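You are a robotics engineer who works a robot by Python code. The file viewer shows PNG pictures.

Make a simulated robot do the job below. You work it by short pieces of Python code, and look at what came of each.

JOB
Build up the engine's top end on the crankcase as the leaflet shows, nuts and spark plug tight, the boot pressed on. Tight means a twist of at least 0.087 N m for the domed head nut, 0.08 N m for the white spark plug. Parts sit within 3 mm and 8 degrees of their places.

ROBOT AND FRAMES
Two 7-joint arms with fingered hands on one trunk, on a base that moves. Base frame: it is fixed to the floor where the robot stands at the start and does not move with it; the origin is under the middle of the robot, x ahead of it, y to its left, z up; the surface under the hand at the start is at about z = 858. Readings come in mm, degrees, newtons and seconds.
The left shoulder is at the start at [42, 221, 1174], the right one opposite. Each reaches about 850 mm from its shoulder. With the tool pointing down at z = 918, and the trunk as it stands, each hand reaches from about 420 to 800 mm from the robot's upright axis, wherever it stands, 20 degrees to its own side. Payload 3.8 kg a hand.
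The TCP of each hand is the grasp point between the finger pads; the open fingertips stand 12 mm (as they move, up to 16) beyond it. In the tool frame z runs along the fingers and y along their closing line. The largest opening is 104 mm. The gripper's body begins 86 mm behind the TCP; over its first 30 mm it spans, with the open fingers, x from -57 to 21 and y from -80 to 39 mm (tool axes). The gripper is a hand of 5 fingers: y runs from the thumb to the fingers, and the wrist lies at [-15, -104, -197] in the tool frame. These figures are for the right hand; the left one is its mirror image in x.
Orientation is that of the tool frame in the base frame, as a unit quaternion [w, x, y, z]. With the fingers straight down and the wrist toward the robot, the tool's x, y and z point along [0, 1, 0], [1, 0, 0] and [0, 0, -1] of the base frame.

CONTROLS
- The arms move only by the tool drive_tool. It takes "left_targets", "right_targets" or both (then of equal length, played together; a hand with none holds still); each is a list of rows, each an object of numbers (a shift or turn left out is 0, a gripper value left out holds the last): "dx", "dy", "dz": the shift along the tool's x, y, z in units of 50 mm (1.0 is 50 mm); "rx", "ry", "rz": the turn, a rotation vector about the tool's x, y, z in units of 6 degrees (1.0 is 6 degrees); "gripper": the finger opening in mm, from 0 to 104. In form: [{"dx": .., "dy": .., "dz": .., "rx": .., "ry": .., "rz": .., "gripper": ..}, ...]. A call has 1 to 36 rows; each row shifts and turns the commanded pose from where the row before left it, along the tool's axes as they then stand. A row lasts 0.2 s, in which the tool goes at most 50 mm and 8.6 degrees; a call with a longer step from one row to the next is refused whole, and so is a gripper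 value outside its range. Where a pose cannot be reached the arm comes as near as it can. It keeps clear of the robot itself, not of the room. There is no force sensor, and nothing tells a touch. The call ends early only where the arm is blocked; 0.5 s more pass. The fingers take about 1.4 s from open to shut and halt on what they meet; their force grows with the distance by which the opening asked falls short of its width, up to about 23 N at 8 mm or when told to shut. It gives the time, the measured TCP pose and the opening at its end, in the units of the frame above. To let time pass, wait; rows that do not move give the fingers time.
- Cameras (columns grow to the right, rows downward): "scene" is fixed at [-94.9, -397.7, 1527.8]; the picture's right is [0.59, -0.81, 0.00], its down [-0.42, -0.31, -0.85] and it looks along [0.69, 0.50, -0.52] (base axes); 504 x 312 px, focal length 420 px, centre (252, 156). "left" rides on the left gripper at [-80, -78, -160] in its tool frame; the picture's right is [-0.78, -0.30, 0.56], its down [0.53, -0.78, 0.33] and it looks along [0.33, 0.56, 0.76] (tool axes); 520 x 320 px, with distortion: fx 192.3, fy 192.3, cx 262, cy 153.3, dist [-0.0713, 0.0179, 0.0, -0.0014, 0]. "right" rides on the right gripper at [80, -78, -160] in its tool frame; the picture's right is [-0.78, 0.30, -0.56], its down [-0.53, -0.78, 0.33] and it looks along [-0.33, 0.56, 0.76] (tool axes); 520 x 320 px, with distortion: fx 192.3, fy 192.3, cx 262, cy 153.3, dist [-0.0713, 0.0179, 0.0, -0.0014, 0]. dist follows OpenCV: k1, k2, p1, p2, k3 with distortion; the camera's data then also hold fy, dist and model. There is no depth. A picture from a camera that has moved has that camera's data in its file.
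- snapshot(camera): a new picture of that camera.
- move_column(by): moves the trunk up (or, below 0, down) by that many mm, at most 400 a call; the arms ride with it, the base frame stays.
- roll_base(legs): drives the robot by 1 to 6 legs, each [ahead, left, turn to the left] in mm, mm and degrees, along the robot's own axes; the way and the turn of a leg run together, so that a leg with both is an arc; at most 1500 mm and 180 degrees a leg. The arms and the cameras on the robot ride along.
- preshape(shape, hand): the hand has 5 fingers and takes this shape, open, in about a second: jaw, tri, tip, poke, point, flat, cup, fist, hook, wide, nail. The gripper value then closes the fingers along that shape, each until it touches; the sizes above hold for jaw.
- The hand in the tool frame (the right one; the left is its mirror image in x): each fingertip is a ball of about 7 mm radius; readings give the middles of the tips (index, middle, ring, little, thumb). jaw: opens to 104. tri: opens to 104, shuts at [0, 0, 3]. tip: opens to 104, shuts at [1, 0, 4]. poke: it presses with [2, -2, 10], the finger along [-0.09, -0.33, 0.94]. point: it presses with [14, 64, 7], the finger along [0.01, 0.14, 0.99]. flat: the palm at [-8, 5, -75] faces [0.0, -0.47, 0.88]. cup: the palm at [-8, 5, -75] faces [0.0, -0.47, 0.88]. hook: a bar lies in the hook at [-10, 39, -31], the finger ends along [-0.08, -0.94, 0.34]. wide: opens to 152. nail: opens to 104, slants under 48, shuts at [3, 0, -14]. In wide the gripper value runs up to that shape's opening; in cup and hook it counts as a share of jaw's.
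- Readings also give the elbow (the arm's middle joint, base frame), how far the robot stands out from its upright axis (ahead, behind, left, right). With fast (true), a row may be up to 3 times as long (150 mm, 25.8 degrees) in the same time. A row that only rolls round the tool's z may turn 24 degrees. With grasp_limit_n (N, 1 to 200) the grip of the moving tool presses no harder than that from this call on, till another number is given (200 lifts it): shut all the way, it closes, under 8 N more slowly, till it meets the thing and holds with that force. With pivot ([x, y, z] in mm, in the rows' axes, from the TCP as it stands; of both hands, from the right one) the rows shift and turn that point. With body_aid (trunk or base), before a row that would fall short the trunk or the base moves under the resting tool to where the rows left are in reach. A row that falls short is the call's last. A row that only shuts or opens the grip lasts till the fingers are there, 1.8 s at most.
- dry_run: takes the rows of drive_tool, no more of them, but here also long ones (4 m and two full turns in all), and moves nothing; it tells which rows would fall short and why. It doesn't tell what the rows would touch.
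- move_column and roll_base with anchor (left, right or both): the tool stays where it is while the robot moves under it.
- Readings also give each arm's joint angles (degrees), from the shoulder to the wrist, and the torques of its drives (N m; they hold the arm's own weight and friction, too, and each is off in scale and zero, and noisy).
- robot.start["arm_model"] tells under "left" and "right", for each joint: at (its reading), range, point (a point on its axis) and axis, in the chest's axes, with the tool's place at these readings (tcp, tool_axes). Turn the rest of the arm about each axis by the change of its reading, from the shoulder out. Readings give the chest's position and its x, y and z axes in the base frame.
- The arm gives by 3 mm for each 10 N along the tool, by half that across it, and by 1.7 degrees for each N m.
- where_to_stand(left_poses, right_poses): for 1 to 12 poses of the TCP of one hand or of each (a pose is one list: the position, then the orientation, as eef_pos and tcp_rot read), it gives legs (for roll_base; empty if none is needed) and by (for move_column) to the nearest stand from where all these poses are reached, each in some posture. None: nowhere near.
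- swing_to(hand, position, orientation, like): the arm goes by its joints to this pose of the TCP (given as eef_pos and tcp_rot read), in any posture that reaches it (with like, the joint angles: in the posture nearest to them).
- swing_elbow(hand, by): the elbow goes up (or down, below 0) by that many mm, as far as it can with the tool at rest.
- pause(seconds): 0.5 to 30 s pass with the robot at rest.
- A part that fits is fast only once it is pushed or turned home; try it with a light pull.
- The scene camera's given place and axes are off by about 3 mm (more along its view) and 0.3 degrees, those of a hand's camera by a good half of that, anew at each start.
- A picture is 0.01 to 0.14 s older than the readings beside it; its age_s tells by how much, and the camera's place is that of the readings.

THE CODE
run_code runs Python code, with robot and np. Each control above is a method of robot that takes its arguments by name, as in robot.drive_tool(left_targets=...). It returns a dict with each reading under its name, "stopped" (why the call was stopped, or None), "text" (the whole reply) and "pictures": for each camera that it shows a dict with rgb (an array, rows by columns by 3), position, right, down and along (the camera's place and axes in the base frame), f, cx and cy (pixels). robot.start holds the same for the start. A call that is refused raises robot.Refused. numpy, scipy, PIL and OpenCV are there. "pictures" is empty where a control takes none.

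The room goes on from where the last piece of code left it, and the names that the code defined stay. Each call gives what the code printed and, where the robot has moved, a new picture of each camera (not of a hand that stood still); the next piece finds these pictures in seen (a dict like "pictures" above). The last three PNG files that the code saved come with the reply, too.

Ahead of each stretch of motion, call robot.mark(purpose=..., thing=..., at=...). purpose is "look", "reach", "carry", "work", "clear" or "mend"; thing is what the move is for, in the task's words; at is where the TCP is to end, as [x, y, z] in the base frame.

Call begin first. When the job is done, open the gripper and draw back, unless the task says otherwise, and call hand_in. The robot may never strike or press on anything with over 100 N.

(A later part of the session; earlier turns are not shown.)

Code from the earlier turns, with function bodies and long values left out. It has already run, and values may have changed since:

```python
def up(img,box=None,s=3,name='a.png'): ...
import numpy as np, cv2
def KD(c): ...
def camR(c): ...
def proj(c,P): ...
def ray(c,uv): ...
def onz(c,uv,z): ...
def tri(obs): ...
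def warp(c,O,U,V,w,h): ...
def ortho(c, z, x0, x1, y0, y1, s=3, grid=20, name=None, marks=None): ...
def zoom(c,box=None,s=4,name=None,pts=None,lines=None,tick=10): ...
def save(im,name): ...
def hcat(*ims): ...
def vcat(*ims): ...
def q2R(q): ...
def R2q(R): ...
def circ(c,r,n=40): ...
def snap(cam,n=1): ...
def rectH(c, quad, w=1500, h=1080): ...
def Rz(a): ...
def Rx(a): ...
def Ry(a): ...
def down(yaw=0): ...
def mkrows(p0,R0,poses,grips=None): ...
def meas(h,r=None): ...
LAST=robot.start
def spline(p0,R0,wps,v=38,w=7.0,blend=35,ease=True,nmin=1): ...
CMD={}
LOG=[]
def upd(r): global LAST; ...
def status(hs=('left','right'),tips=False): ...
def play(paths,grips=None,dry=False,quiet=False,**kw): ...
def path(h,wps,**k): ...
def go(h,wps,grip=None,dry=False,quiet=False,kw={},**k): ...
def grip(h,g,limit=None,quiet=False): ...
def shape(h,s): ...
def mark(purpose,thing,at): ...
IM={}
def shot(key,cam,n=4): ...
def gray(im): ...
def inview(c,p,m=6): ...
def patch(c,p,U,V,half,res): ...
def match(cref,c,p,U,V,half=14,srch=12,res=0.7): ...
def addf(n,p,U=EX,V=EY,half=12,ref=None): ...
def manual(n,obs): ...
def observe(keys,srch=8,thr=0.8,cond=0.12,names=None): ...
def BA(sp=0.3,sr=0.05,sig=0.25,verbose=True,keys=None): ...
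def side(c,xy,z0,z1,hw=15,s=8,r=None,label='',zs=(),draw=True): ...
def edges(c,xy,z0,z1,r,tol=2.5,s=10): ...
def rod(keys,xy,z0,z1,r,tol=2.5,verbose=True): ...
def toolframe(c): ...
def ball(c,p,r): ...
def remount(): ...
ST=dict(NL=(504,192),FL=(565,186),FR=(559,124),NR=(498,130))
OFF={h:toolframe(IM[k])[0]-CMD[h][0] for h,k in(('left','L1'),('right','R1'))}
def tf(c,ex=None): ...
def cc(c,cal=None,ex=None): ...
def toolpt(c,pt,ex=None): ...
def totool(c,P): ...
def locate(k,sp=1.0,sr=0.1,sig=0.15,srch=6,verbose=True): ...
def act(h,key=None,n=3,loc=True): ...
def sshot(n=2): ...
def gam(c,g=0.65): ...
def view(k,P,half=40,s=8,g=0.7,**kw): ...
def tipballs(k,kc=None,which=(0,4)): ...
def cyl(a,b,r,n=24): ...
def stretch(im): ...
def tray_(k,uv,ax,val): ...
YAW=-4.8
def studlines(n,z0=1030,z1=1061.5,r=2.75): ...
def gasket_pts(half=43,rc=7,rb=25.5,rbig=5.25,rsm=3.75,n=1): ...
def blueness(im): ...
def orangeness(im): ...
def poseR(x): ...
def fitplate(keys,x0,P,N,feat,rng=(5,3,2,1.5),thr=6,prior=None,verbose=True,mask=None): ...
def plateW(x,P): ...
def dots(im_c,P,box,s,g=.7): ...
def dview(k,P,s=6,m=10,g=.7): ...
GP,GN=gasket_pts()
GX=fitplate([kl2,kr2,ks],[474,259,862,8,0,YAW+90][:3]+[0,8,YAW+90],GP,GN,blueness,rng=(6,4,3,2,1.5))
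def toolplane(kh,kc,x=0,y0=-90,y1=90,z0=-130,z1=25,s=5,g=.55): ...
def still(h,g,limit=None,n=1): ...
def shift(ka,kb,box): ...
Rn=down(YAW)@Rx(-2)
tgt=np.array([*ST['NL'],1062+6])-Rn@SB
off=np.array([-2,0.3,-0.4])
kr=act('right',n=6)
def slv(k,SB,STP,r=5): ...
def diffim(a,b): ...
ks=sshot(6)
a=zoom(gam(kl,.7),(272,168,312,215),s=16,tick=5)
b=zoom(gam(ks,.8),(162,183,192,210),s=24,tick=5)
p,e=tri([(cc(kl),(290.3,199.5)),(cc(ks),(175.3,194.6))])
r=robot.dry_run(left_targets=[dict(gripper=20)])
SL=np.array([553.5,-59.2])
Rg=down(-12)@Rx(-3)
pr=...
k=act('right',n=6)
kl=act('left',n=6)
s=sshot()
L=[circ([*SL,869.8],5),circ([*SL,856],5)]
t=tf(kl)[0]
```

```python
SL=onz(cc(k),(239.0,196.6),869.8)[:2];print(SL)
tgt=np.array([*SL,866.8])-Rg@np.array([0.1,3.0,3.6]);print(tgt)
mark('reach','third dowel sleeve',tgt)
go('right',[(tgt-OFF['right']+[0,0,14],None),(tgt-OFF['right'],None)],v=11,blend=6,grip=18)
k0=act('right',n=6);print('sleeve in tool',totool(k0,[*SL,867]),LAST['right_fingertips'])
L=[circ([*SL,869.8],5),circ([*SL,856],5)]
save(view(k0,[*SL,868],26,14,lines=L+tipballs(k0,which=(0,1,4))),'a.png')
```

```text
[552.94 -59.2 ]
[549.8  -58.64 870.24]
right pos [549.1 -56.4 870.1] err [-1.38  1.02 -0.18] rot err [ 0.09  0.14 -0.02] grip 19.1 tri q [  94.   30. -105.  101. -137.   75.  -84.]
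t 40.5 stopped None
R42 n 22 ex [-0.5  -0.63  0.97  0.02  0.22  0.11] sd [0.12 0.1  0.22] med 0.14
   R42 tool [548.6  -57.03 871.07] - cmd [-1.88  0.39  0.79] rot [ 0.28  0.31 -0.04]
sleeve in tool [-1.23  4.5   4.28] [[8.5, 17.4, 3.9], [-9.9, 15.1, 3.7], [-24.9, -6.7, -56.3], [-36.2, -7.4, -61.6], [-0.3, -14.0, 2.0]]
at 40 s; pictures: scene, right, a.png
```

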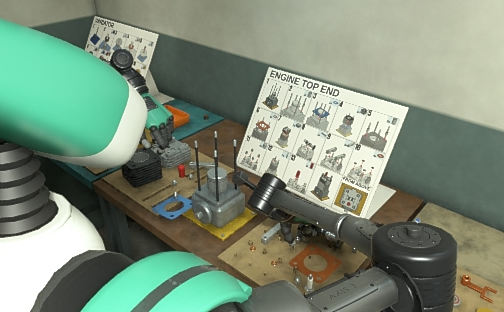

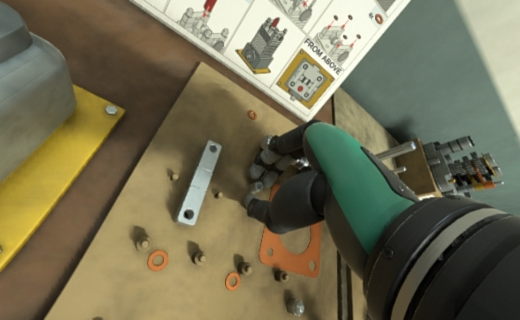

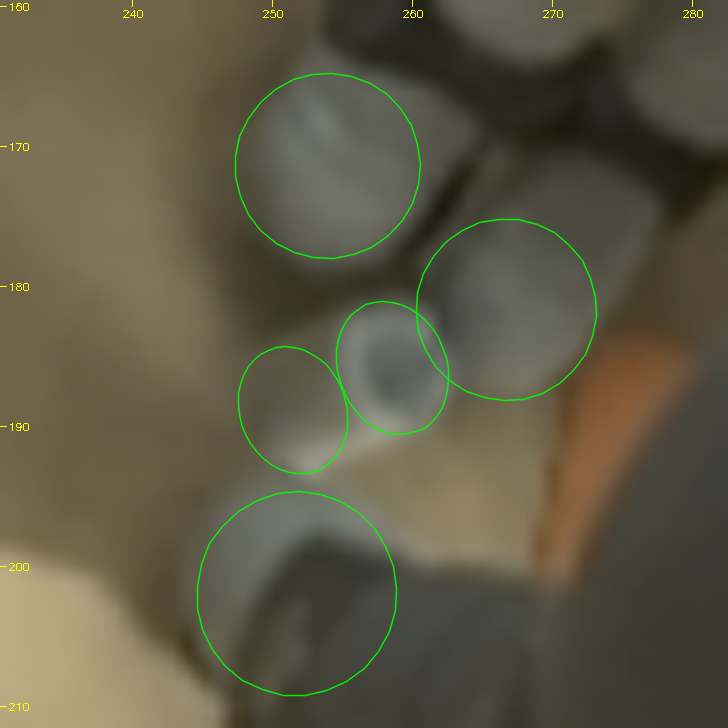

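```python
still('right',0,5)
k1=act('right',n=6)
save(hcat(view(k1,[*SL,868],26,14,lines=L+tipballs(k1,which=(0,1,4))),stretch(view(k1,[*SL,868],26,14))),'a.png')
```

```text
right pos [549.3 -56.4 870.4] err [-1.18  1.02  0.12] rot err [0.17 0.21 0.15] grip 1.4 tri q [  94.   30. -105.  101. -137.   74.  -84.]
t 41.8 stopped None
   tips [8.8, 9.1, 4.1] [-9.0, 7.1, 3.4] [-0.5, -7.2, 2.4]
R43 n 22 ex [-0.48 -0.57  0.93  0.02  0.23  0.11] sd [0.12 0.1  0.22] med 0.14
   R43 tool [548.82 -56.97 871.33] - cmd [-1.66  0.45  1.05] rot [ 0.31  0.37 -0.02]
at 42 s; pictures: scene, right, a.png
```

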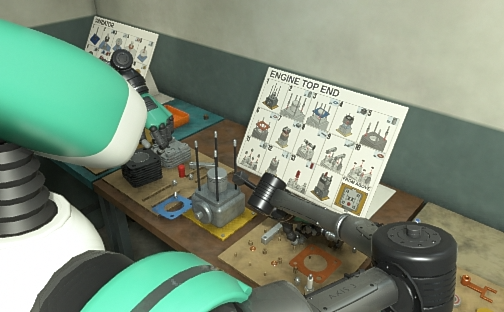

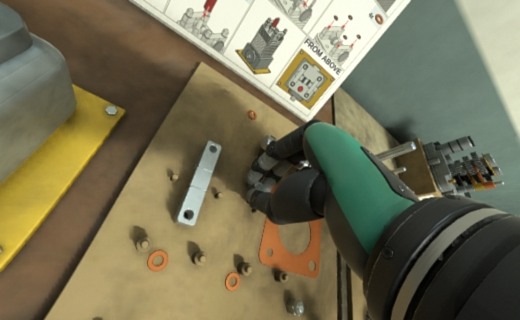

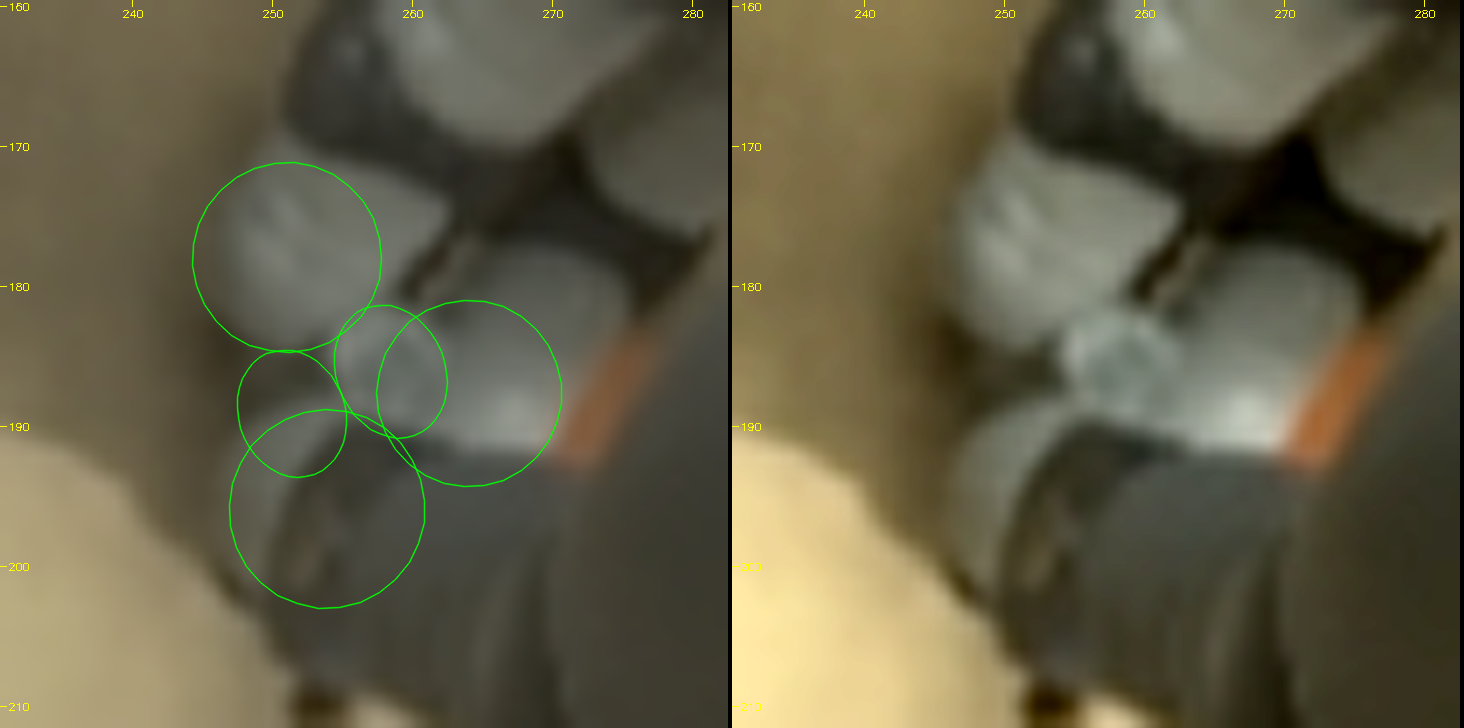

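```python
p=CMD['right'][0]
mark('carry','third dowel sleeve',[*ST['FR'],1110])
go('right',[(p+[0,0,25],None)],v=9)
k2=act('right',n=6);print(LAST['right_fingertips'],shift(k1,k2,(254,181,263,190)))
save(hcat(stretch(zoom(gam(k1),(240,168,276,208),s=16,tick=5)),stretch(zoom(gam(k2),(240,168,276,208),s=16,tick=5))),'a.png')
```

```text
right pos [547.8 -59.1 893.9] err [-2.68 -1.68 -1.38] rot err [ 0.09  0.14 -0.02] grip 0.0 tri q [  96.   30. -103.  102. -135.   76.  -86.]
t 42.9 stopped None
R44 n 27 ex [ 0.97  0.86  0.88 -0.04  0.24  0.02] sd [0.1  0.09 0.23] med 0.14
   R44 tool [548.77 -58.24 894.78] - cmd [-1.71 -0.81 -0.5 ] rot [ 0.27  0.28 -0.05]
[[8.8, 9.1, 4.1], [-9.3, 5.4, 2.8], [-25.3, -6.2, -64.8], [-37.4, -6.7, -68.6], [-0.5, -7.2, 2.4]] (np.float64(2.02), np.float64(-1.79), 0.471)
at 43 s; pictures: scene, right, a.png
```

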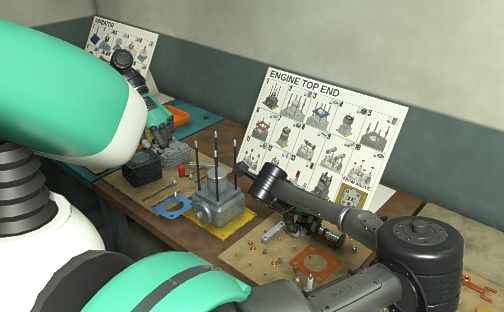

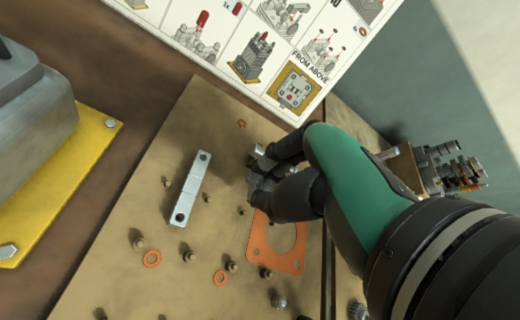

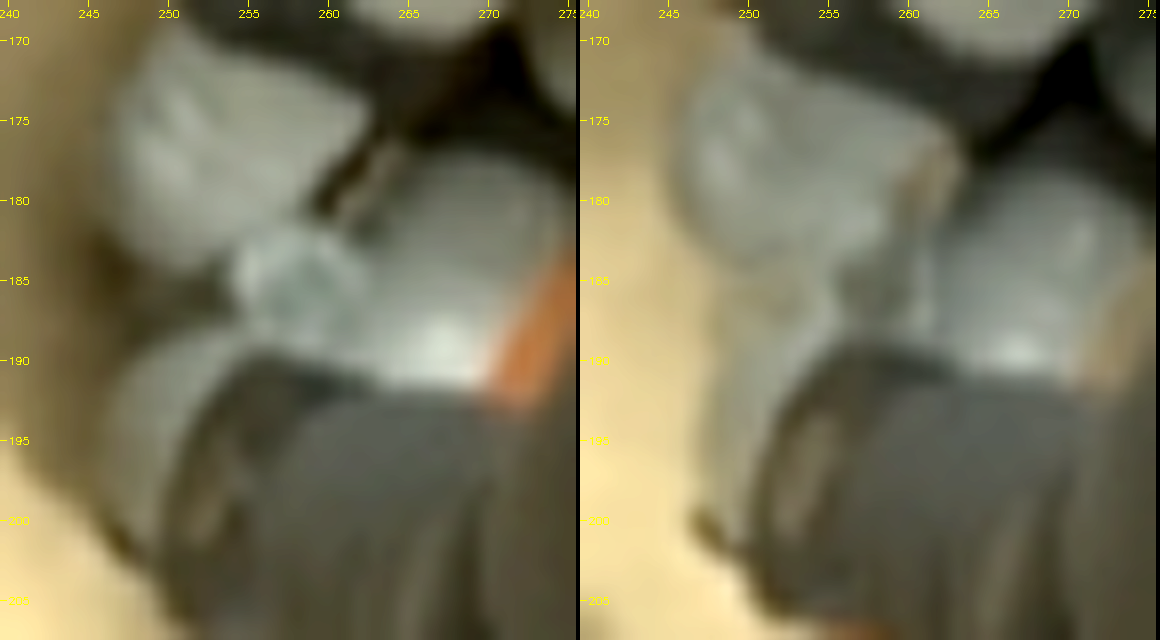

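```python
STP=tray_(k2,(258,185.8),2,1.6);SB=tray_(k2,(251.2,188.3),2,15.6);print(STP,SB)
Rn=down(YAW)@Rx(-3)
tgt=np.array([*ST['FR'],1062+25])-Rn@SB
off=np.array([-1.5,0,-0.4])
go('right',[((550,-45,1040),None),((tgt[0],50,1112),Rn),(tgt-off+[0,-10,4],Rn),(tgt-off,Rn)],blend=60,v=26)
print(LAST['right_fingertips'])
kr=act('right',n=6);kl=act('left',n=6);ks=sshot()
print('bottom',toolpt(IM[kr],SB),'top',toolpt(IM[kr],STP),'stud',ST['FR'])
L=studlines('FR')+slv(kr,SB,STP)
Pn=[*ST['FR'],1082]
save(hcat(view(kr,Pn,24,12,lines=L),view(kl,Pn,22,13,lines=L),view(ks,Pn,17,16,lines=L)),'a.png')
save(hcat(*[side(gam(k),ST['FR'],1050,1110,hw=20,s=12,r=[2.75,5],label=k) for k in(kr,kl,ks)]),'b.png')
```

```text
[-0.67  4.28  1.6 ] [-0.9   4.44 15.6 ]
right pos [ 552.4  124.  1101.7] err [-2.13 -0.83 -1.05] rot err [ 0.05 -0.   -0.07] grip 0.0 tri q [ 112.   -1.  -89.   73. -114.   87. -102.]
t 46.4 stopped None
[[8.8, 9.1, 4.1], [-9.3, 5.4, 2.8], [-24.8, -4.9, -64.1], [-37.4, -6.7, -68.6], [0.5, -7.3, 3.4]]
R45 n 76 ex [ 1.17  1.36  0.02 -0.02  0.02 -0.09] sd [0.2  0.22 0.22] med 0.13
   R45 tool [ 553.57  125.36 1101.72] - cmd [-0.96  0.52 -1.02] rot [ 0.28  0.16 -0.18]
L46 n 40 ex [ 0.34  0.57 -0.55  0.01  0.   -0.  ] sd [0.33 0.29 0.39] med 0.10
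   L46 tool [480.54 315.77 999.95] - cmd [ 0.54 -0.23 -0.05] rot [ 0.05 -0.37 -0.04]
bottom [ 558.68  124.08 1086.36] top [ 557.85  124.32 1100.33] stud [558.19 123.49]
at 46 s; pictures: scene, right, a.png, b.png
```

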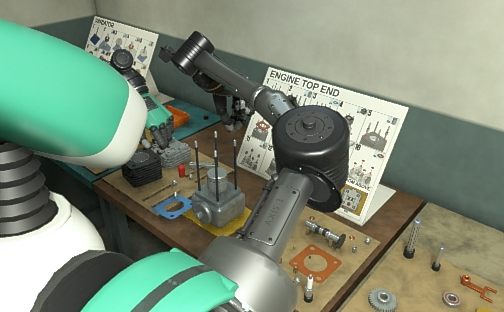

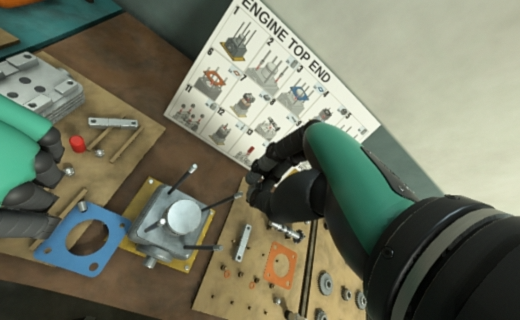

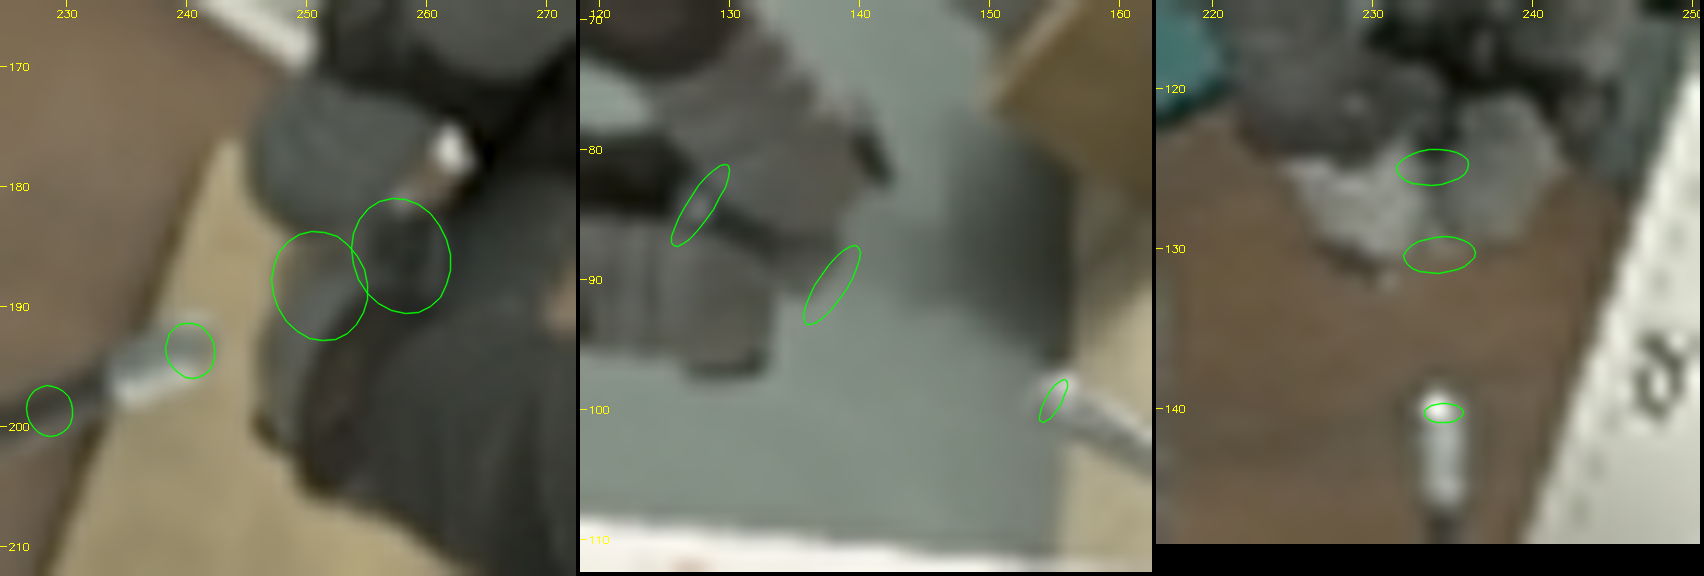

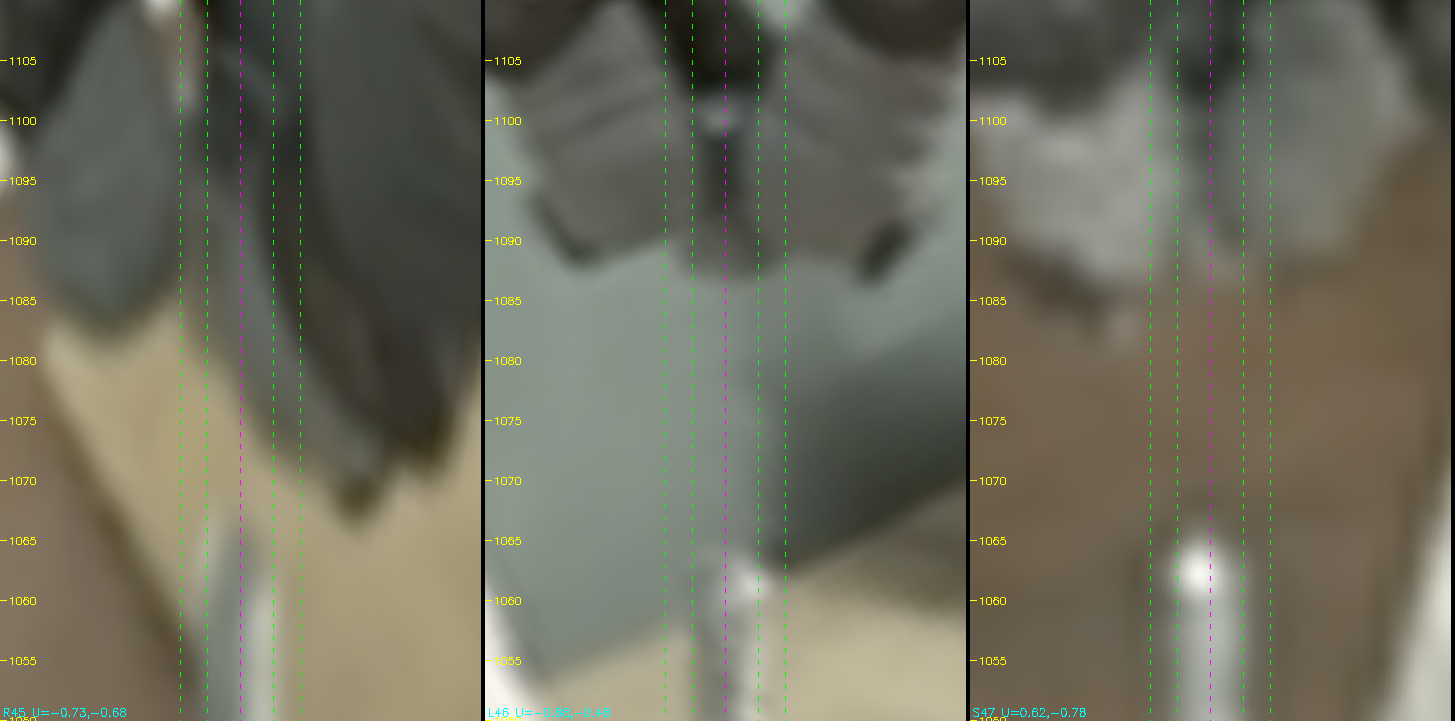

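```python
STP=tray_(k2,(258,185.8),2,0.4);SB=tray_(k2,(251.2,188.3),2,14.3);print(STP,SB)
def nudge(h,d,v=10,R=None,**k): return go(h,[(CMD[h][0]+np.array(d,float),R)],v=v,**k)
b=toolpt(IM[kr],SB);d=np.array([*ST['FR'],1065])-b;print(d)
p=CMD['right'][0]
go('right',[(p+[d[0],d[1],d[2]*.4],None),(p+d,None)],v=7,blend=3)
def chk(n,SB,STP,h='right',z0=1048,z1=1088,r=[2.75,5],other=True):
    o='left' if h=='right' else 'right'
    kr=act(h,n=8);kl=act(o,n=8) if other else None;ks=sshot()
    print('bottom',toolpt(IM[kr],SB),'top',toolpt(IM[kr],STP),'stud',ST[n])
    K=[k for k in(kr,kl,ks) if k]
    L=studlines(n)+slv(kr,SB,STP,r[-1]);Pn=[*ST[n],(z0+z1)/2]
    save(hcat(*[view(k,Pn,16 if k[0]!='S' else 10,16 if k[0]!='S' else 25,lines=L) for k in K]),'a.png')
    save(hcat(*[stretch(side(gam(k),ST[n],z0,z1,hw=15,s=16,r=r,label=k)) for k in K]),'b.png')
    return kr,kl,ks
kr,kl,ks=chk('FR',SB,STP)
```

```text
[-0.07  3.68  0.4 ] [-0.3   3.84 14.3 ]
[  0.12  -1.23 -22.63]
right pos [ 553.7  123.  1079.3] err [-0.95 -0.6  -0.82] rot err [ 0.21  0.15 -0.06] grip 0.0 tri q [ 111.    0.  -90.   75. -116.   86. -100.]
t 47.6 stopped None
R48 n 77 ex [-0.37  0.91 -0.26 -0.13  0.19 -0.11] sd [0.18 0.21 0.22] med 0.13
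   R48 tool [ 553.33  123.91 1079.04] - cmd [-1.32  0.31 -1.08] rot [ 0.37  0.09 -0.12]
L49 n 41 ex [ 0.32  0.58 -0.54  0.01  0.   -0.01] sd [0.33 0.29 0.39] med 0.11
   L49 tool [480.52 315.88 999.96] - cmd [ 0.52 -0.12 -0.04] rot [ 0.04 -0.36 -0.04]
bottom [ 557.85  123.31 1064.95] top [ 557.    123.53 1078.82] stud [558.19 123.49]
at 48 s; pictures: scene, right, a.png, b.png
```

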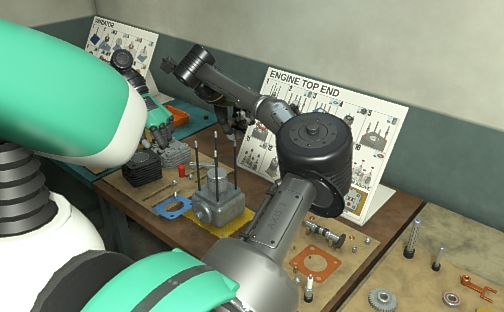

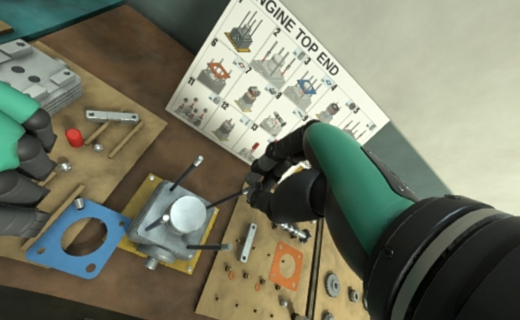

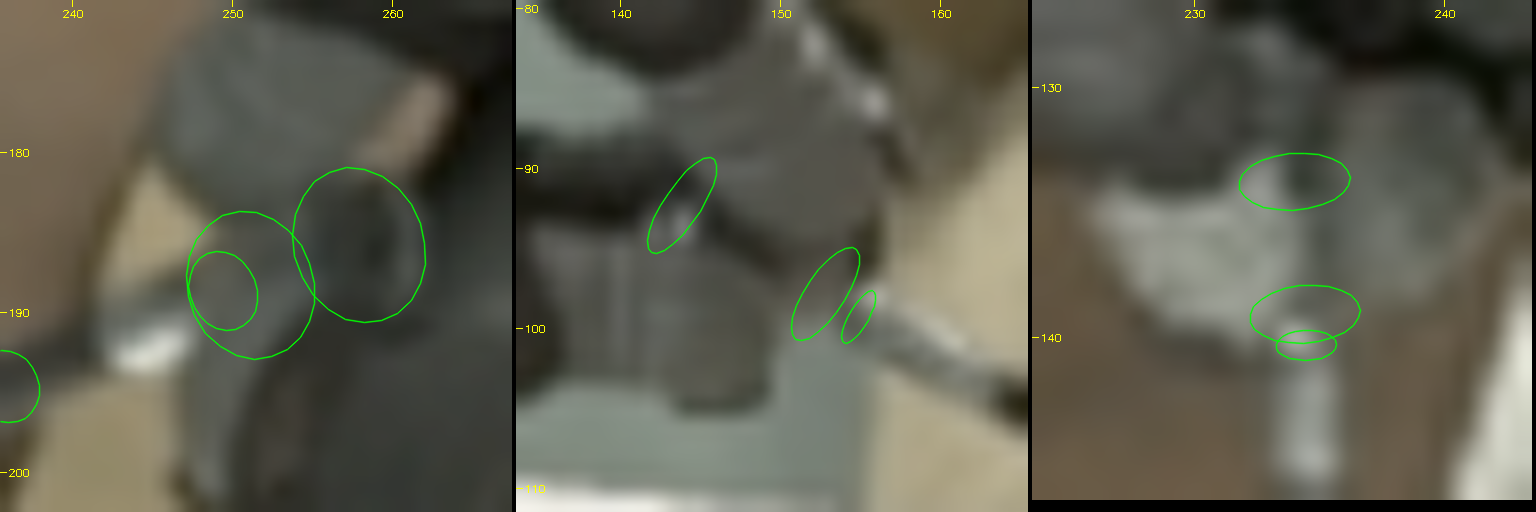

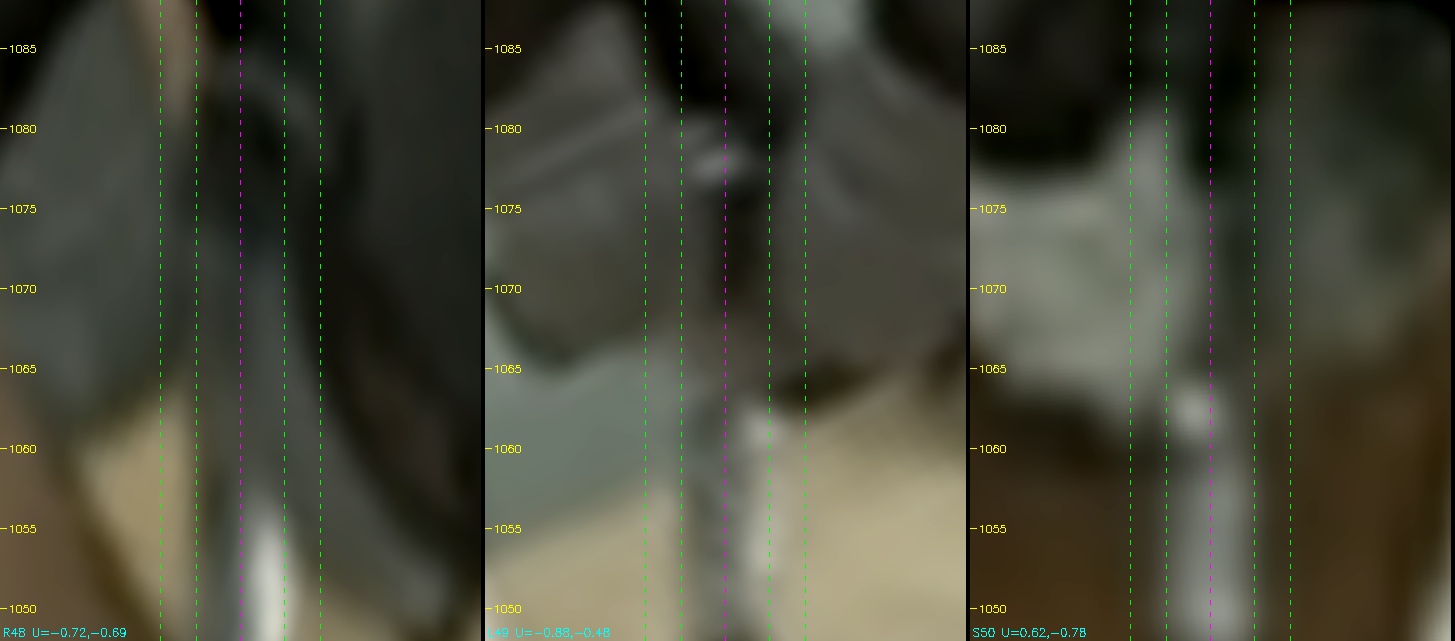

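```python
kprev=kr
p=CMD['right'][0]
go('right',[(p+[.45,.2,-1],None),(p+[.45,.2,-8],None)],v=2.5,blend=0,ease=False)
print(LAST['right_fingertips'])
kr,kl,ks=chk('FR',SB,STP,z0=1042,z1=1082)
print(shift(kprev,kr,(254,181,263,190)))
```

```text
right pos [ 554.4  124.5 1069.1] err [-0.7   0.7  -3.02] rot err [0.29 0.07 0.03] grip 0.0 tri q [ 110.   -0.  -91.   75. -116.   85.  -99.]
t 48.7 stopped None
[[8.8, 9.1, 4.1], [-8.7, 6.1, 3.5], [-24.8, -6.1, -62.0], [-36.2, -7.0, -68.2], [-0.6, -6.8, 3.0]]
R51 n 77 ex [ 0.03 -0.18  0.88 -0.06  0.16 -0.1 ] sd [0.16 0.19 0.21] med 0.13
   R51 tool [ 554.43  124.32 1069.98] - cmd [-0.67  0.52 -2.13] rot [ 0.3   0.16 -0.25]
L52 n 40 ex [ 0.28  0.4  -0.5   0.01  0.    0.01] sd [0.33 0.28 0.39] med 0.10
   L52 tool [ 480.38  315.7  1000.  ] - cmd [ 0.38 -0.3   0.  ] rot [ 0.04 -0.36 -0.02]
bottom [ 558.93  123.69 1055.89] top [ 558.1   123.93 1069.77] stud [558.19 123.49]
(np.float64(-0.03), np.float64(0.38), 0.922)
at 49 s; pictures: scene, right, a.png, b.png
```

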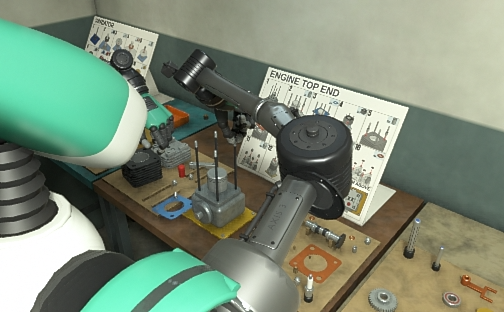

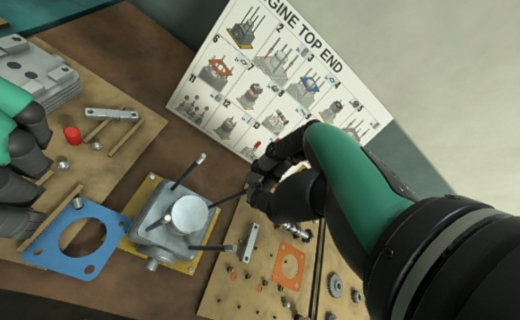

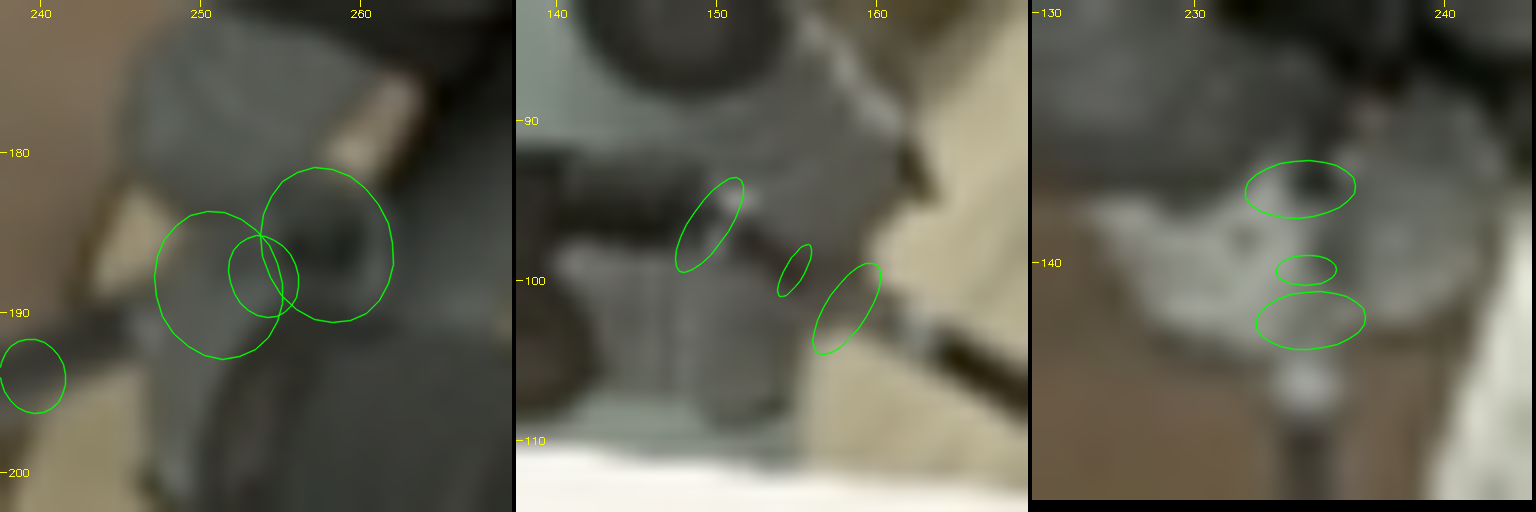

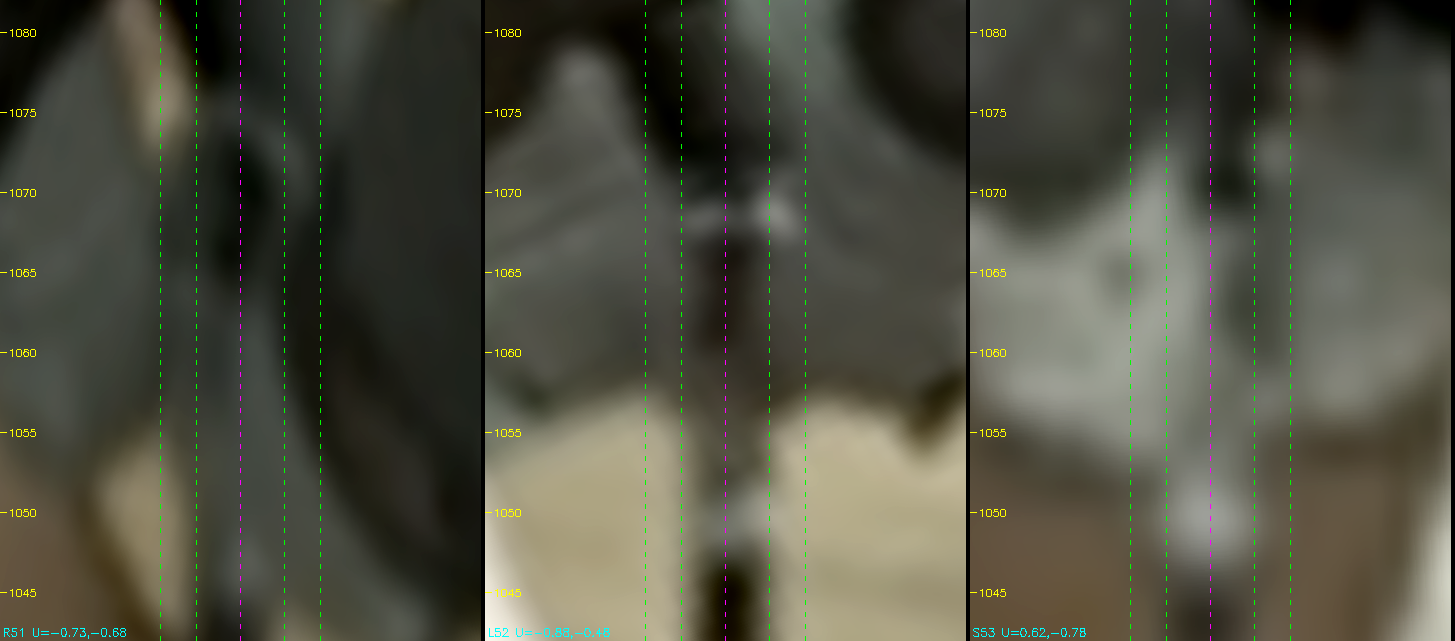

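```python
p=CMD['right'][0]
mark('carry','third dowel sleeve',[554,124,1012])
go('right',[(p+[-.3,-.3,-20],None),(p+[-.3,-.3,-58],None)],v=11,blend=0)
kr=act('right',n=3);print(toolpt(IM[kr],SB),LAST['right_fingertips'])
a=view(kr,[*ST['FR'],1000],40,8)
mark('clear','third dowel sleeve',[554,124,1100])
still('right',20)
go('right',[(p+[0,0,25],None)],v=25)
kr=act('right',n=4);kl=act('left',n=4);ks=sshot()
Pn=[*ST['FR'],935]
save(hcat(a,view(kr,Pn,30,10),view(ks,Pn,22,12)),'a.png')
```

```text
right pos [ 553.8  123.1 1013.7] err [-1.   -0.4  -0.42] rot err [0.29 0.07 0.03] grip 0.0 tri q [ 106.    1.  -95.   78. -120.   82.  -95.]
t 50.4 stopped None
R54 n 75 ex [-0.21 -0.16  0.01  0.06  0.19 -0.08] sd [0.13 0.15 0.18] med 0.13
   R54 tool [ 553.59  122.94 1013.71] - cmd [-1.21 -0.56 -0.41] rot [ 0.4   0.21 -0.18]
[558.08 122.34 999.61] [[8.8, 9.1, 4.1], [-8.7, 5.6, 2.5], [-24.8, -6.1, -62.0], [-36.2, -7.0, -68.2], [-0.6, -6.8, 3.0]]
right pos [ 552.6  121.6 1014. ] err [-2.2  -1.9  -0.12] rot err [0.29 0.07 0.03] grip 20.5 tri q [ 106.    1.  -95.   78. -120.   82.  -95.]
t 51.9 stopped None
   tips [8.6, 16.1, 4.3] [-8.7, 17.3, 3.8] [0.0, -17.9, 2.4]
right pos [ 554.8  123.3 1097.3] err [-0.3  -0.5   0.18] rot err [0.13 0.07 0.1 ] grip 20.4 tri q [ 112.   -0.  -90.   73. -114.   87. -101.]
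t 53.3 stopped None
R55 n 76 ex [-0.35  0.54 -0.59 -0.06  0.11  0.03] sd [0.19 0.21 0.21] med 0.13
   R55 tool [ 554.45  123.84 1096.71] - cmd [-0.64  0.04 -0.41] rot [ 0.27  0.17 -0.2 ]
L56 n 40 ex [ 0.43  0.55 -0.55  0.01 -0.   -0.01] sd [0.33 0.29 0.4 ] med 0.10
   L56 tool [480.43 315.85 999.95] - cmd [ 0.43 -0.15 -0.05] rot [ 0.04 -0.37 -0.04]
at 53 s; pictures: scene, right, a.png
```

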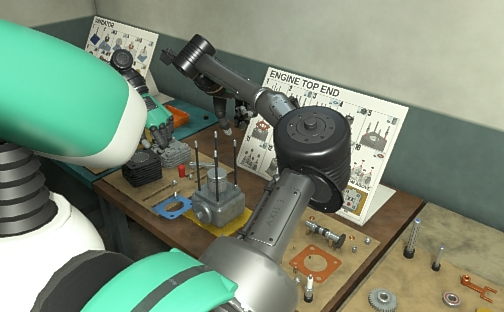

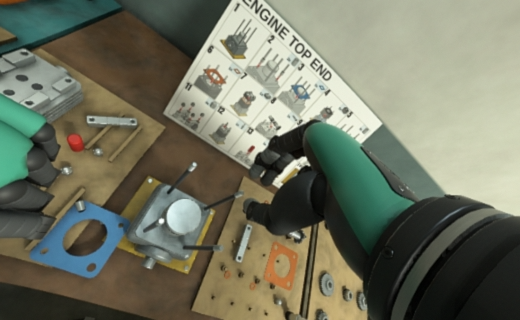

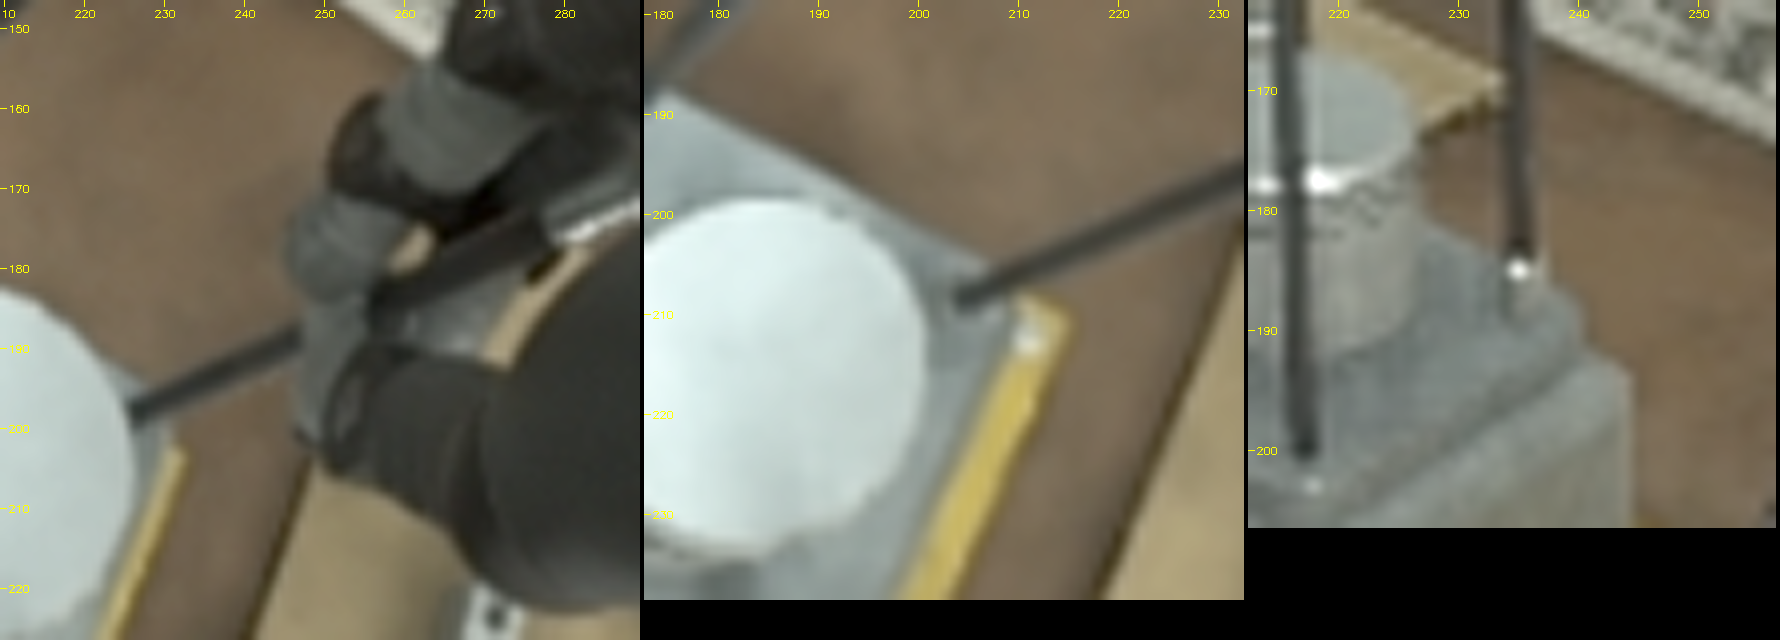

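```python
save(hcat(*[stretch(side(gam(k),ST['FR'],912,952,hw=15,s=14,r=[2.75,5],label=k)) for k in(ks,'S0')]),'b.png')
SL=np.array([602.5,-175]);Rg=down(3)@Rx(-3)
tgt=np.array([*SL,900])-Rg@np.array([0,3.0,3.6])
mark('reach','fourth dowel sleeve',tgt)
go('right',[((570,30,1090),None),((tgt[0]+1,tgt[1]+8,985),Rg),(tgt+[1.5,0,0],Rg)],blend=60,v=38,grip=18)
k=act('right',n=6);s=sshot()
L=[circ([*SL,869.8],5),circ([*SL,856],5)]
save(hcat(view(k,[*SL,885],32,12,lines=L+tipballs(k,which=(0,1,4))),view(s,[*SL,885],30,12,lines=L+tipballs(k,s,which=(0,1,4)))),'a.png')
```

```text
right pos [ 599.7 -174.4  901.9] err [-1.12  0.77 -1.54] rot err [0.15 0.17 0.33] grip 15.5 tri q [  93.   49.  -99.   98. -128.   54. -119.]
t 56.3 stopped None
R58 n 17 ex [ 0.   -0.71 -1.39 -0.08  0.03  0.  ] sd [0.12 0.09 0.19] med 0.24
   R58 tool [ 599.7  -175.11  900.51] - cmd [-1.12  0.06 -2.93] rot [0.3  0.14 0.07]
at 56 s; pictures: scene, right, b.png, a.png
```

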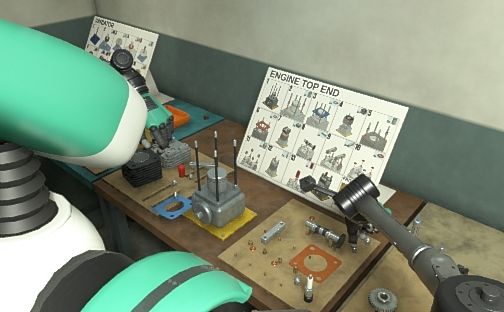

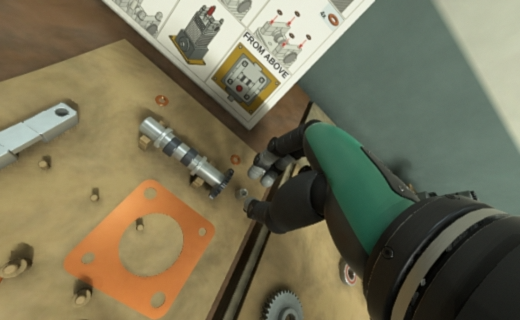

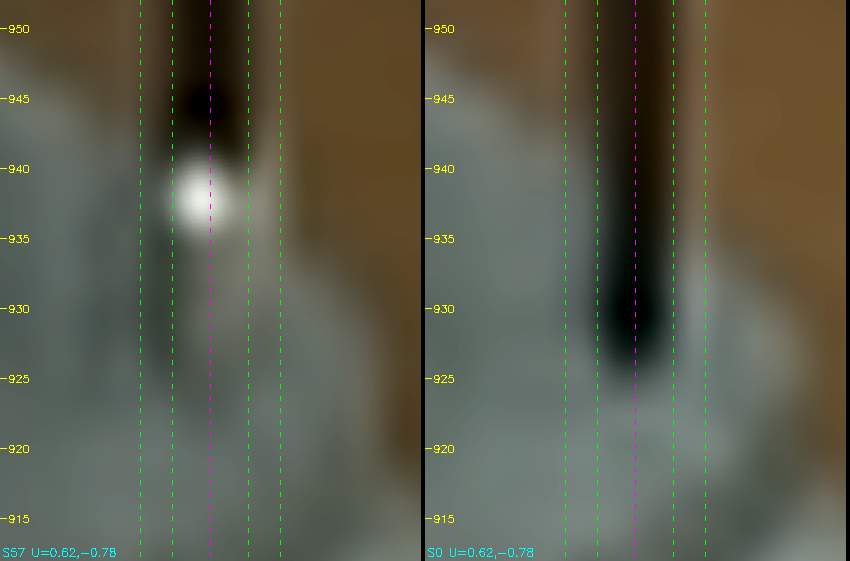

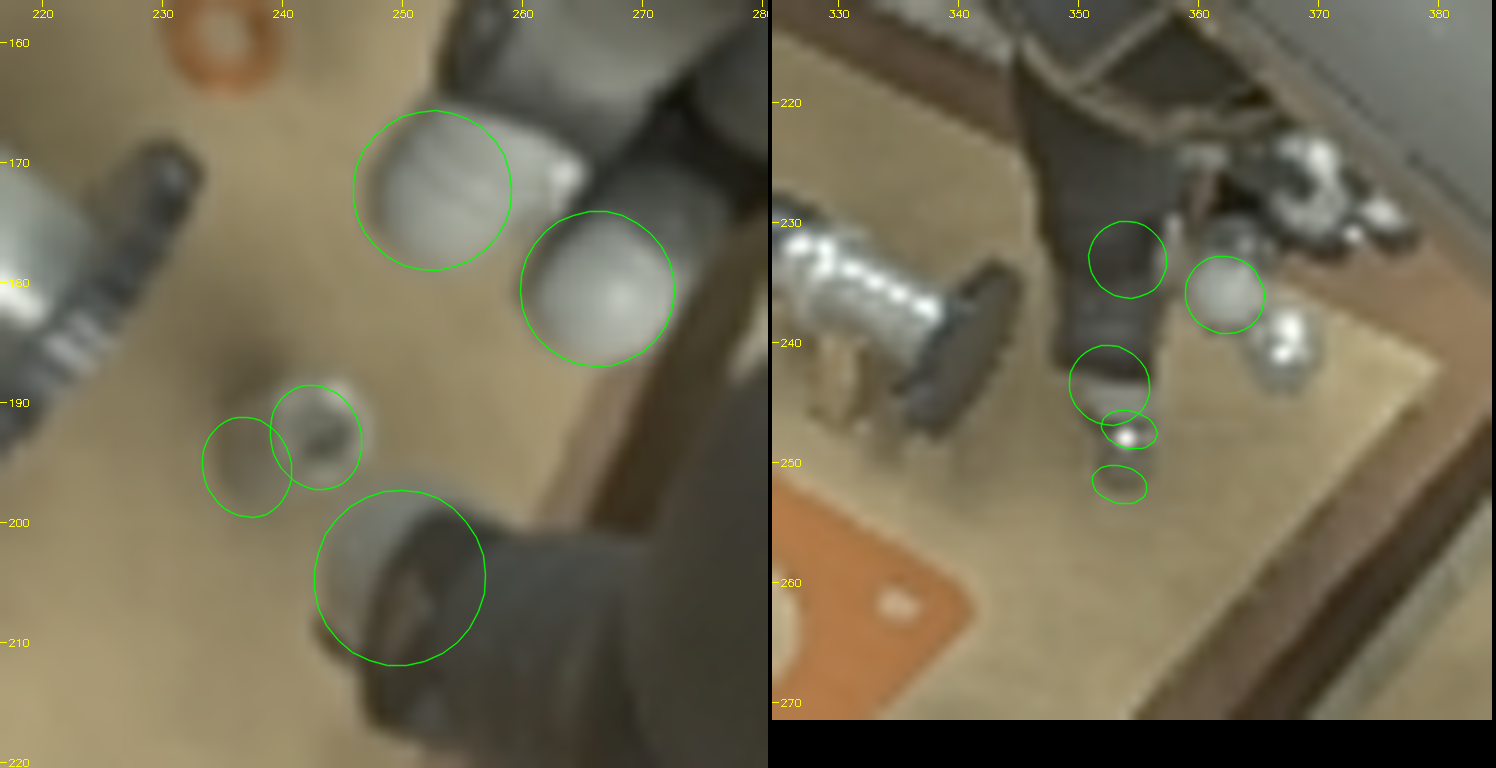

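```python
SL=onz(cc(k),(243.3,192.6),869.8)[:2];print(SL)
tgt=np.array([*SL,867.0])-Rg@np.array([0.0,2.5,3.6]);print(tgt)
off=np.array([-1.3,0.5,-1.6])
go('right',[(tgt-off+[0,0,14],None),(tgt-off,None)],v=10,blend=6)
k0=act('right',n=6);print('sleeve in tool',totool(k0,[*SL,867]),LAST['right_fingertips'])
L=[circ([*SL,869.8],5),circ([*SL,856],5)]
save(view(k0,[*SL,868],26,14,lines=L+tipballs(k0,which=(0,1,4))),'a.png')
```

```text
[ 603.14 -175.31]
[ 600.46 -175.45  870.46]
right pos [ 601.  -175.9  871.3] err [-0.76  0.05 -0.76] rot err [0.23 0.25 0.33] grip 15.6 tri q [  90.   48. -100.   96. -132.   52. -117.]
t 57.5 stopped None
R60 n 12 ex [-0.65 -0.16 -0.35  0.09  0.09  0.05] sd [0.15 0.11 0.21] med 0.46
   R60 tool [ 600.35 -176.06  870.95] - cmd [-1.41 -0.11 -1.11] rot [0.41 0.1  0.22]
sleeve in tool [0.56 2.62 4.1 ] [[9.2, 15.9, 4.7], [-9.3, 16.2, 4.2], [-25.2, -7.5, -54.6], [-36.3, -7.6, -62.1], [-0.2, -16.8, 3.6]]
at 58 s; pictures: scene, right, a.png
```

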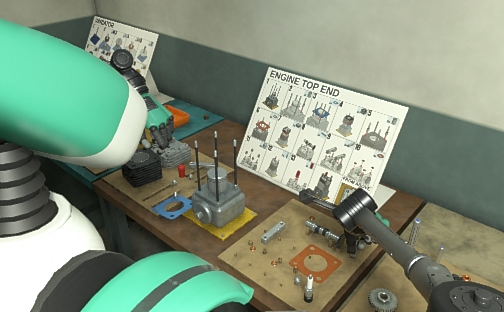

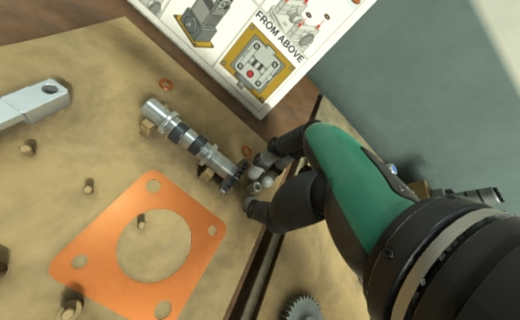

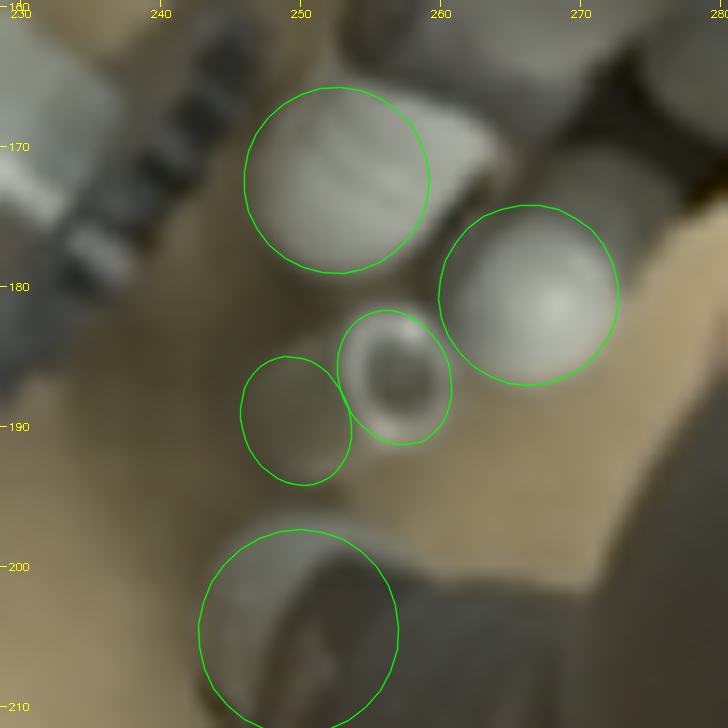

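```python
still('right',0,5)
k1=act('right',n=6)
p=CMD['right'][0]
mark('carry','fourth dowel sleeve',[*ST['NL'],1100])
go('right',[(p+[0,0,40],None)],v=11)
k2=act('right',n=8);print(LAST['right_fingertips'],shift(k1,k2,(254,181,263,190)))
save(hcat(stretch(zoom(gam(k1),(240,168,276,208),s=16,tick=5)),stretch(zoom(gam(k2),(240,168,276,208),s=16,tick=5))),'a.png')
```

```text
right pos [ 600.8 -176.1  870.9] err [-0.96 -0.15 -1.16] rot err [0.15 0.17 0.33] grip 0.1 tri q [  90.   48. -100.   96. -132.   52. -117.]
t 58.6 stopped None
   tips [9.1, 6.2, 5.9] [-9.8, 7.3, 4.8] [-0.3, -9.0, 2.8]
R61 n 12 ex [-0.64 -0.25 -0.36  0.09  0.09  0.04] sd [0.15 0.11 0.22] med 0.47
   R61 tool [ 600.16 -176.35  870.54] - cmd [-1.6  -0.39 -1.52] rot [0.41 0.16 0.18]
right pos [ 600.6 -176.4  912. ] err [-1.16 -0.45 -0.06] rot err [0.23 0.25 0.33] grip 0.1 tri q [  94.   49.  -98.   98. -127.   55. -120.]
t 60.0 stopped None
R62 n 19 ex [ 0.59  0.47 -0.98 -0.01  0.02 -0.04] sd [0.14 0.11 0.21] med 0.22
   R62 tool [ 601.19 -175.93  911.02] - cmd [-0.57  0.02 -1.04] rot [0.3  0.15 0.11]
[[9.2, 4.8, 4.8], [-9.3, 6.3, 2.9], [-24.7, -5.8, -63.7], [-36.5, -6.5, -69.0], [1.0, -8.2, 2.6]] (np.float64(1.63), np.float64(-0.75), 0.549)
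at 60 s; pictures: scene, right, a.png
```

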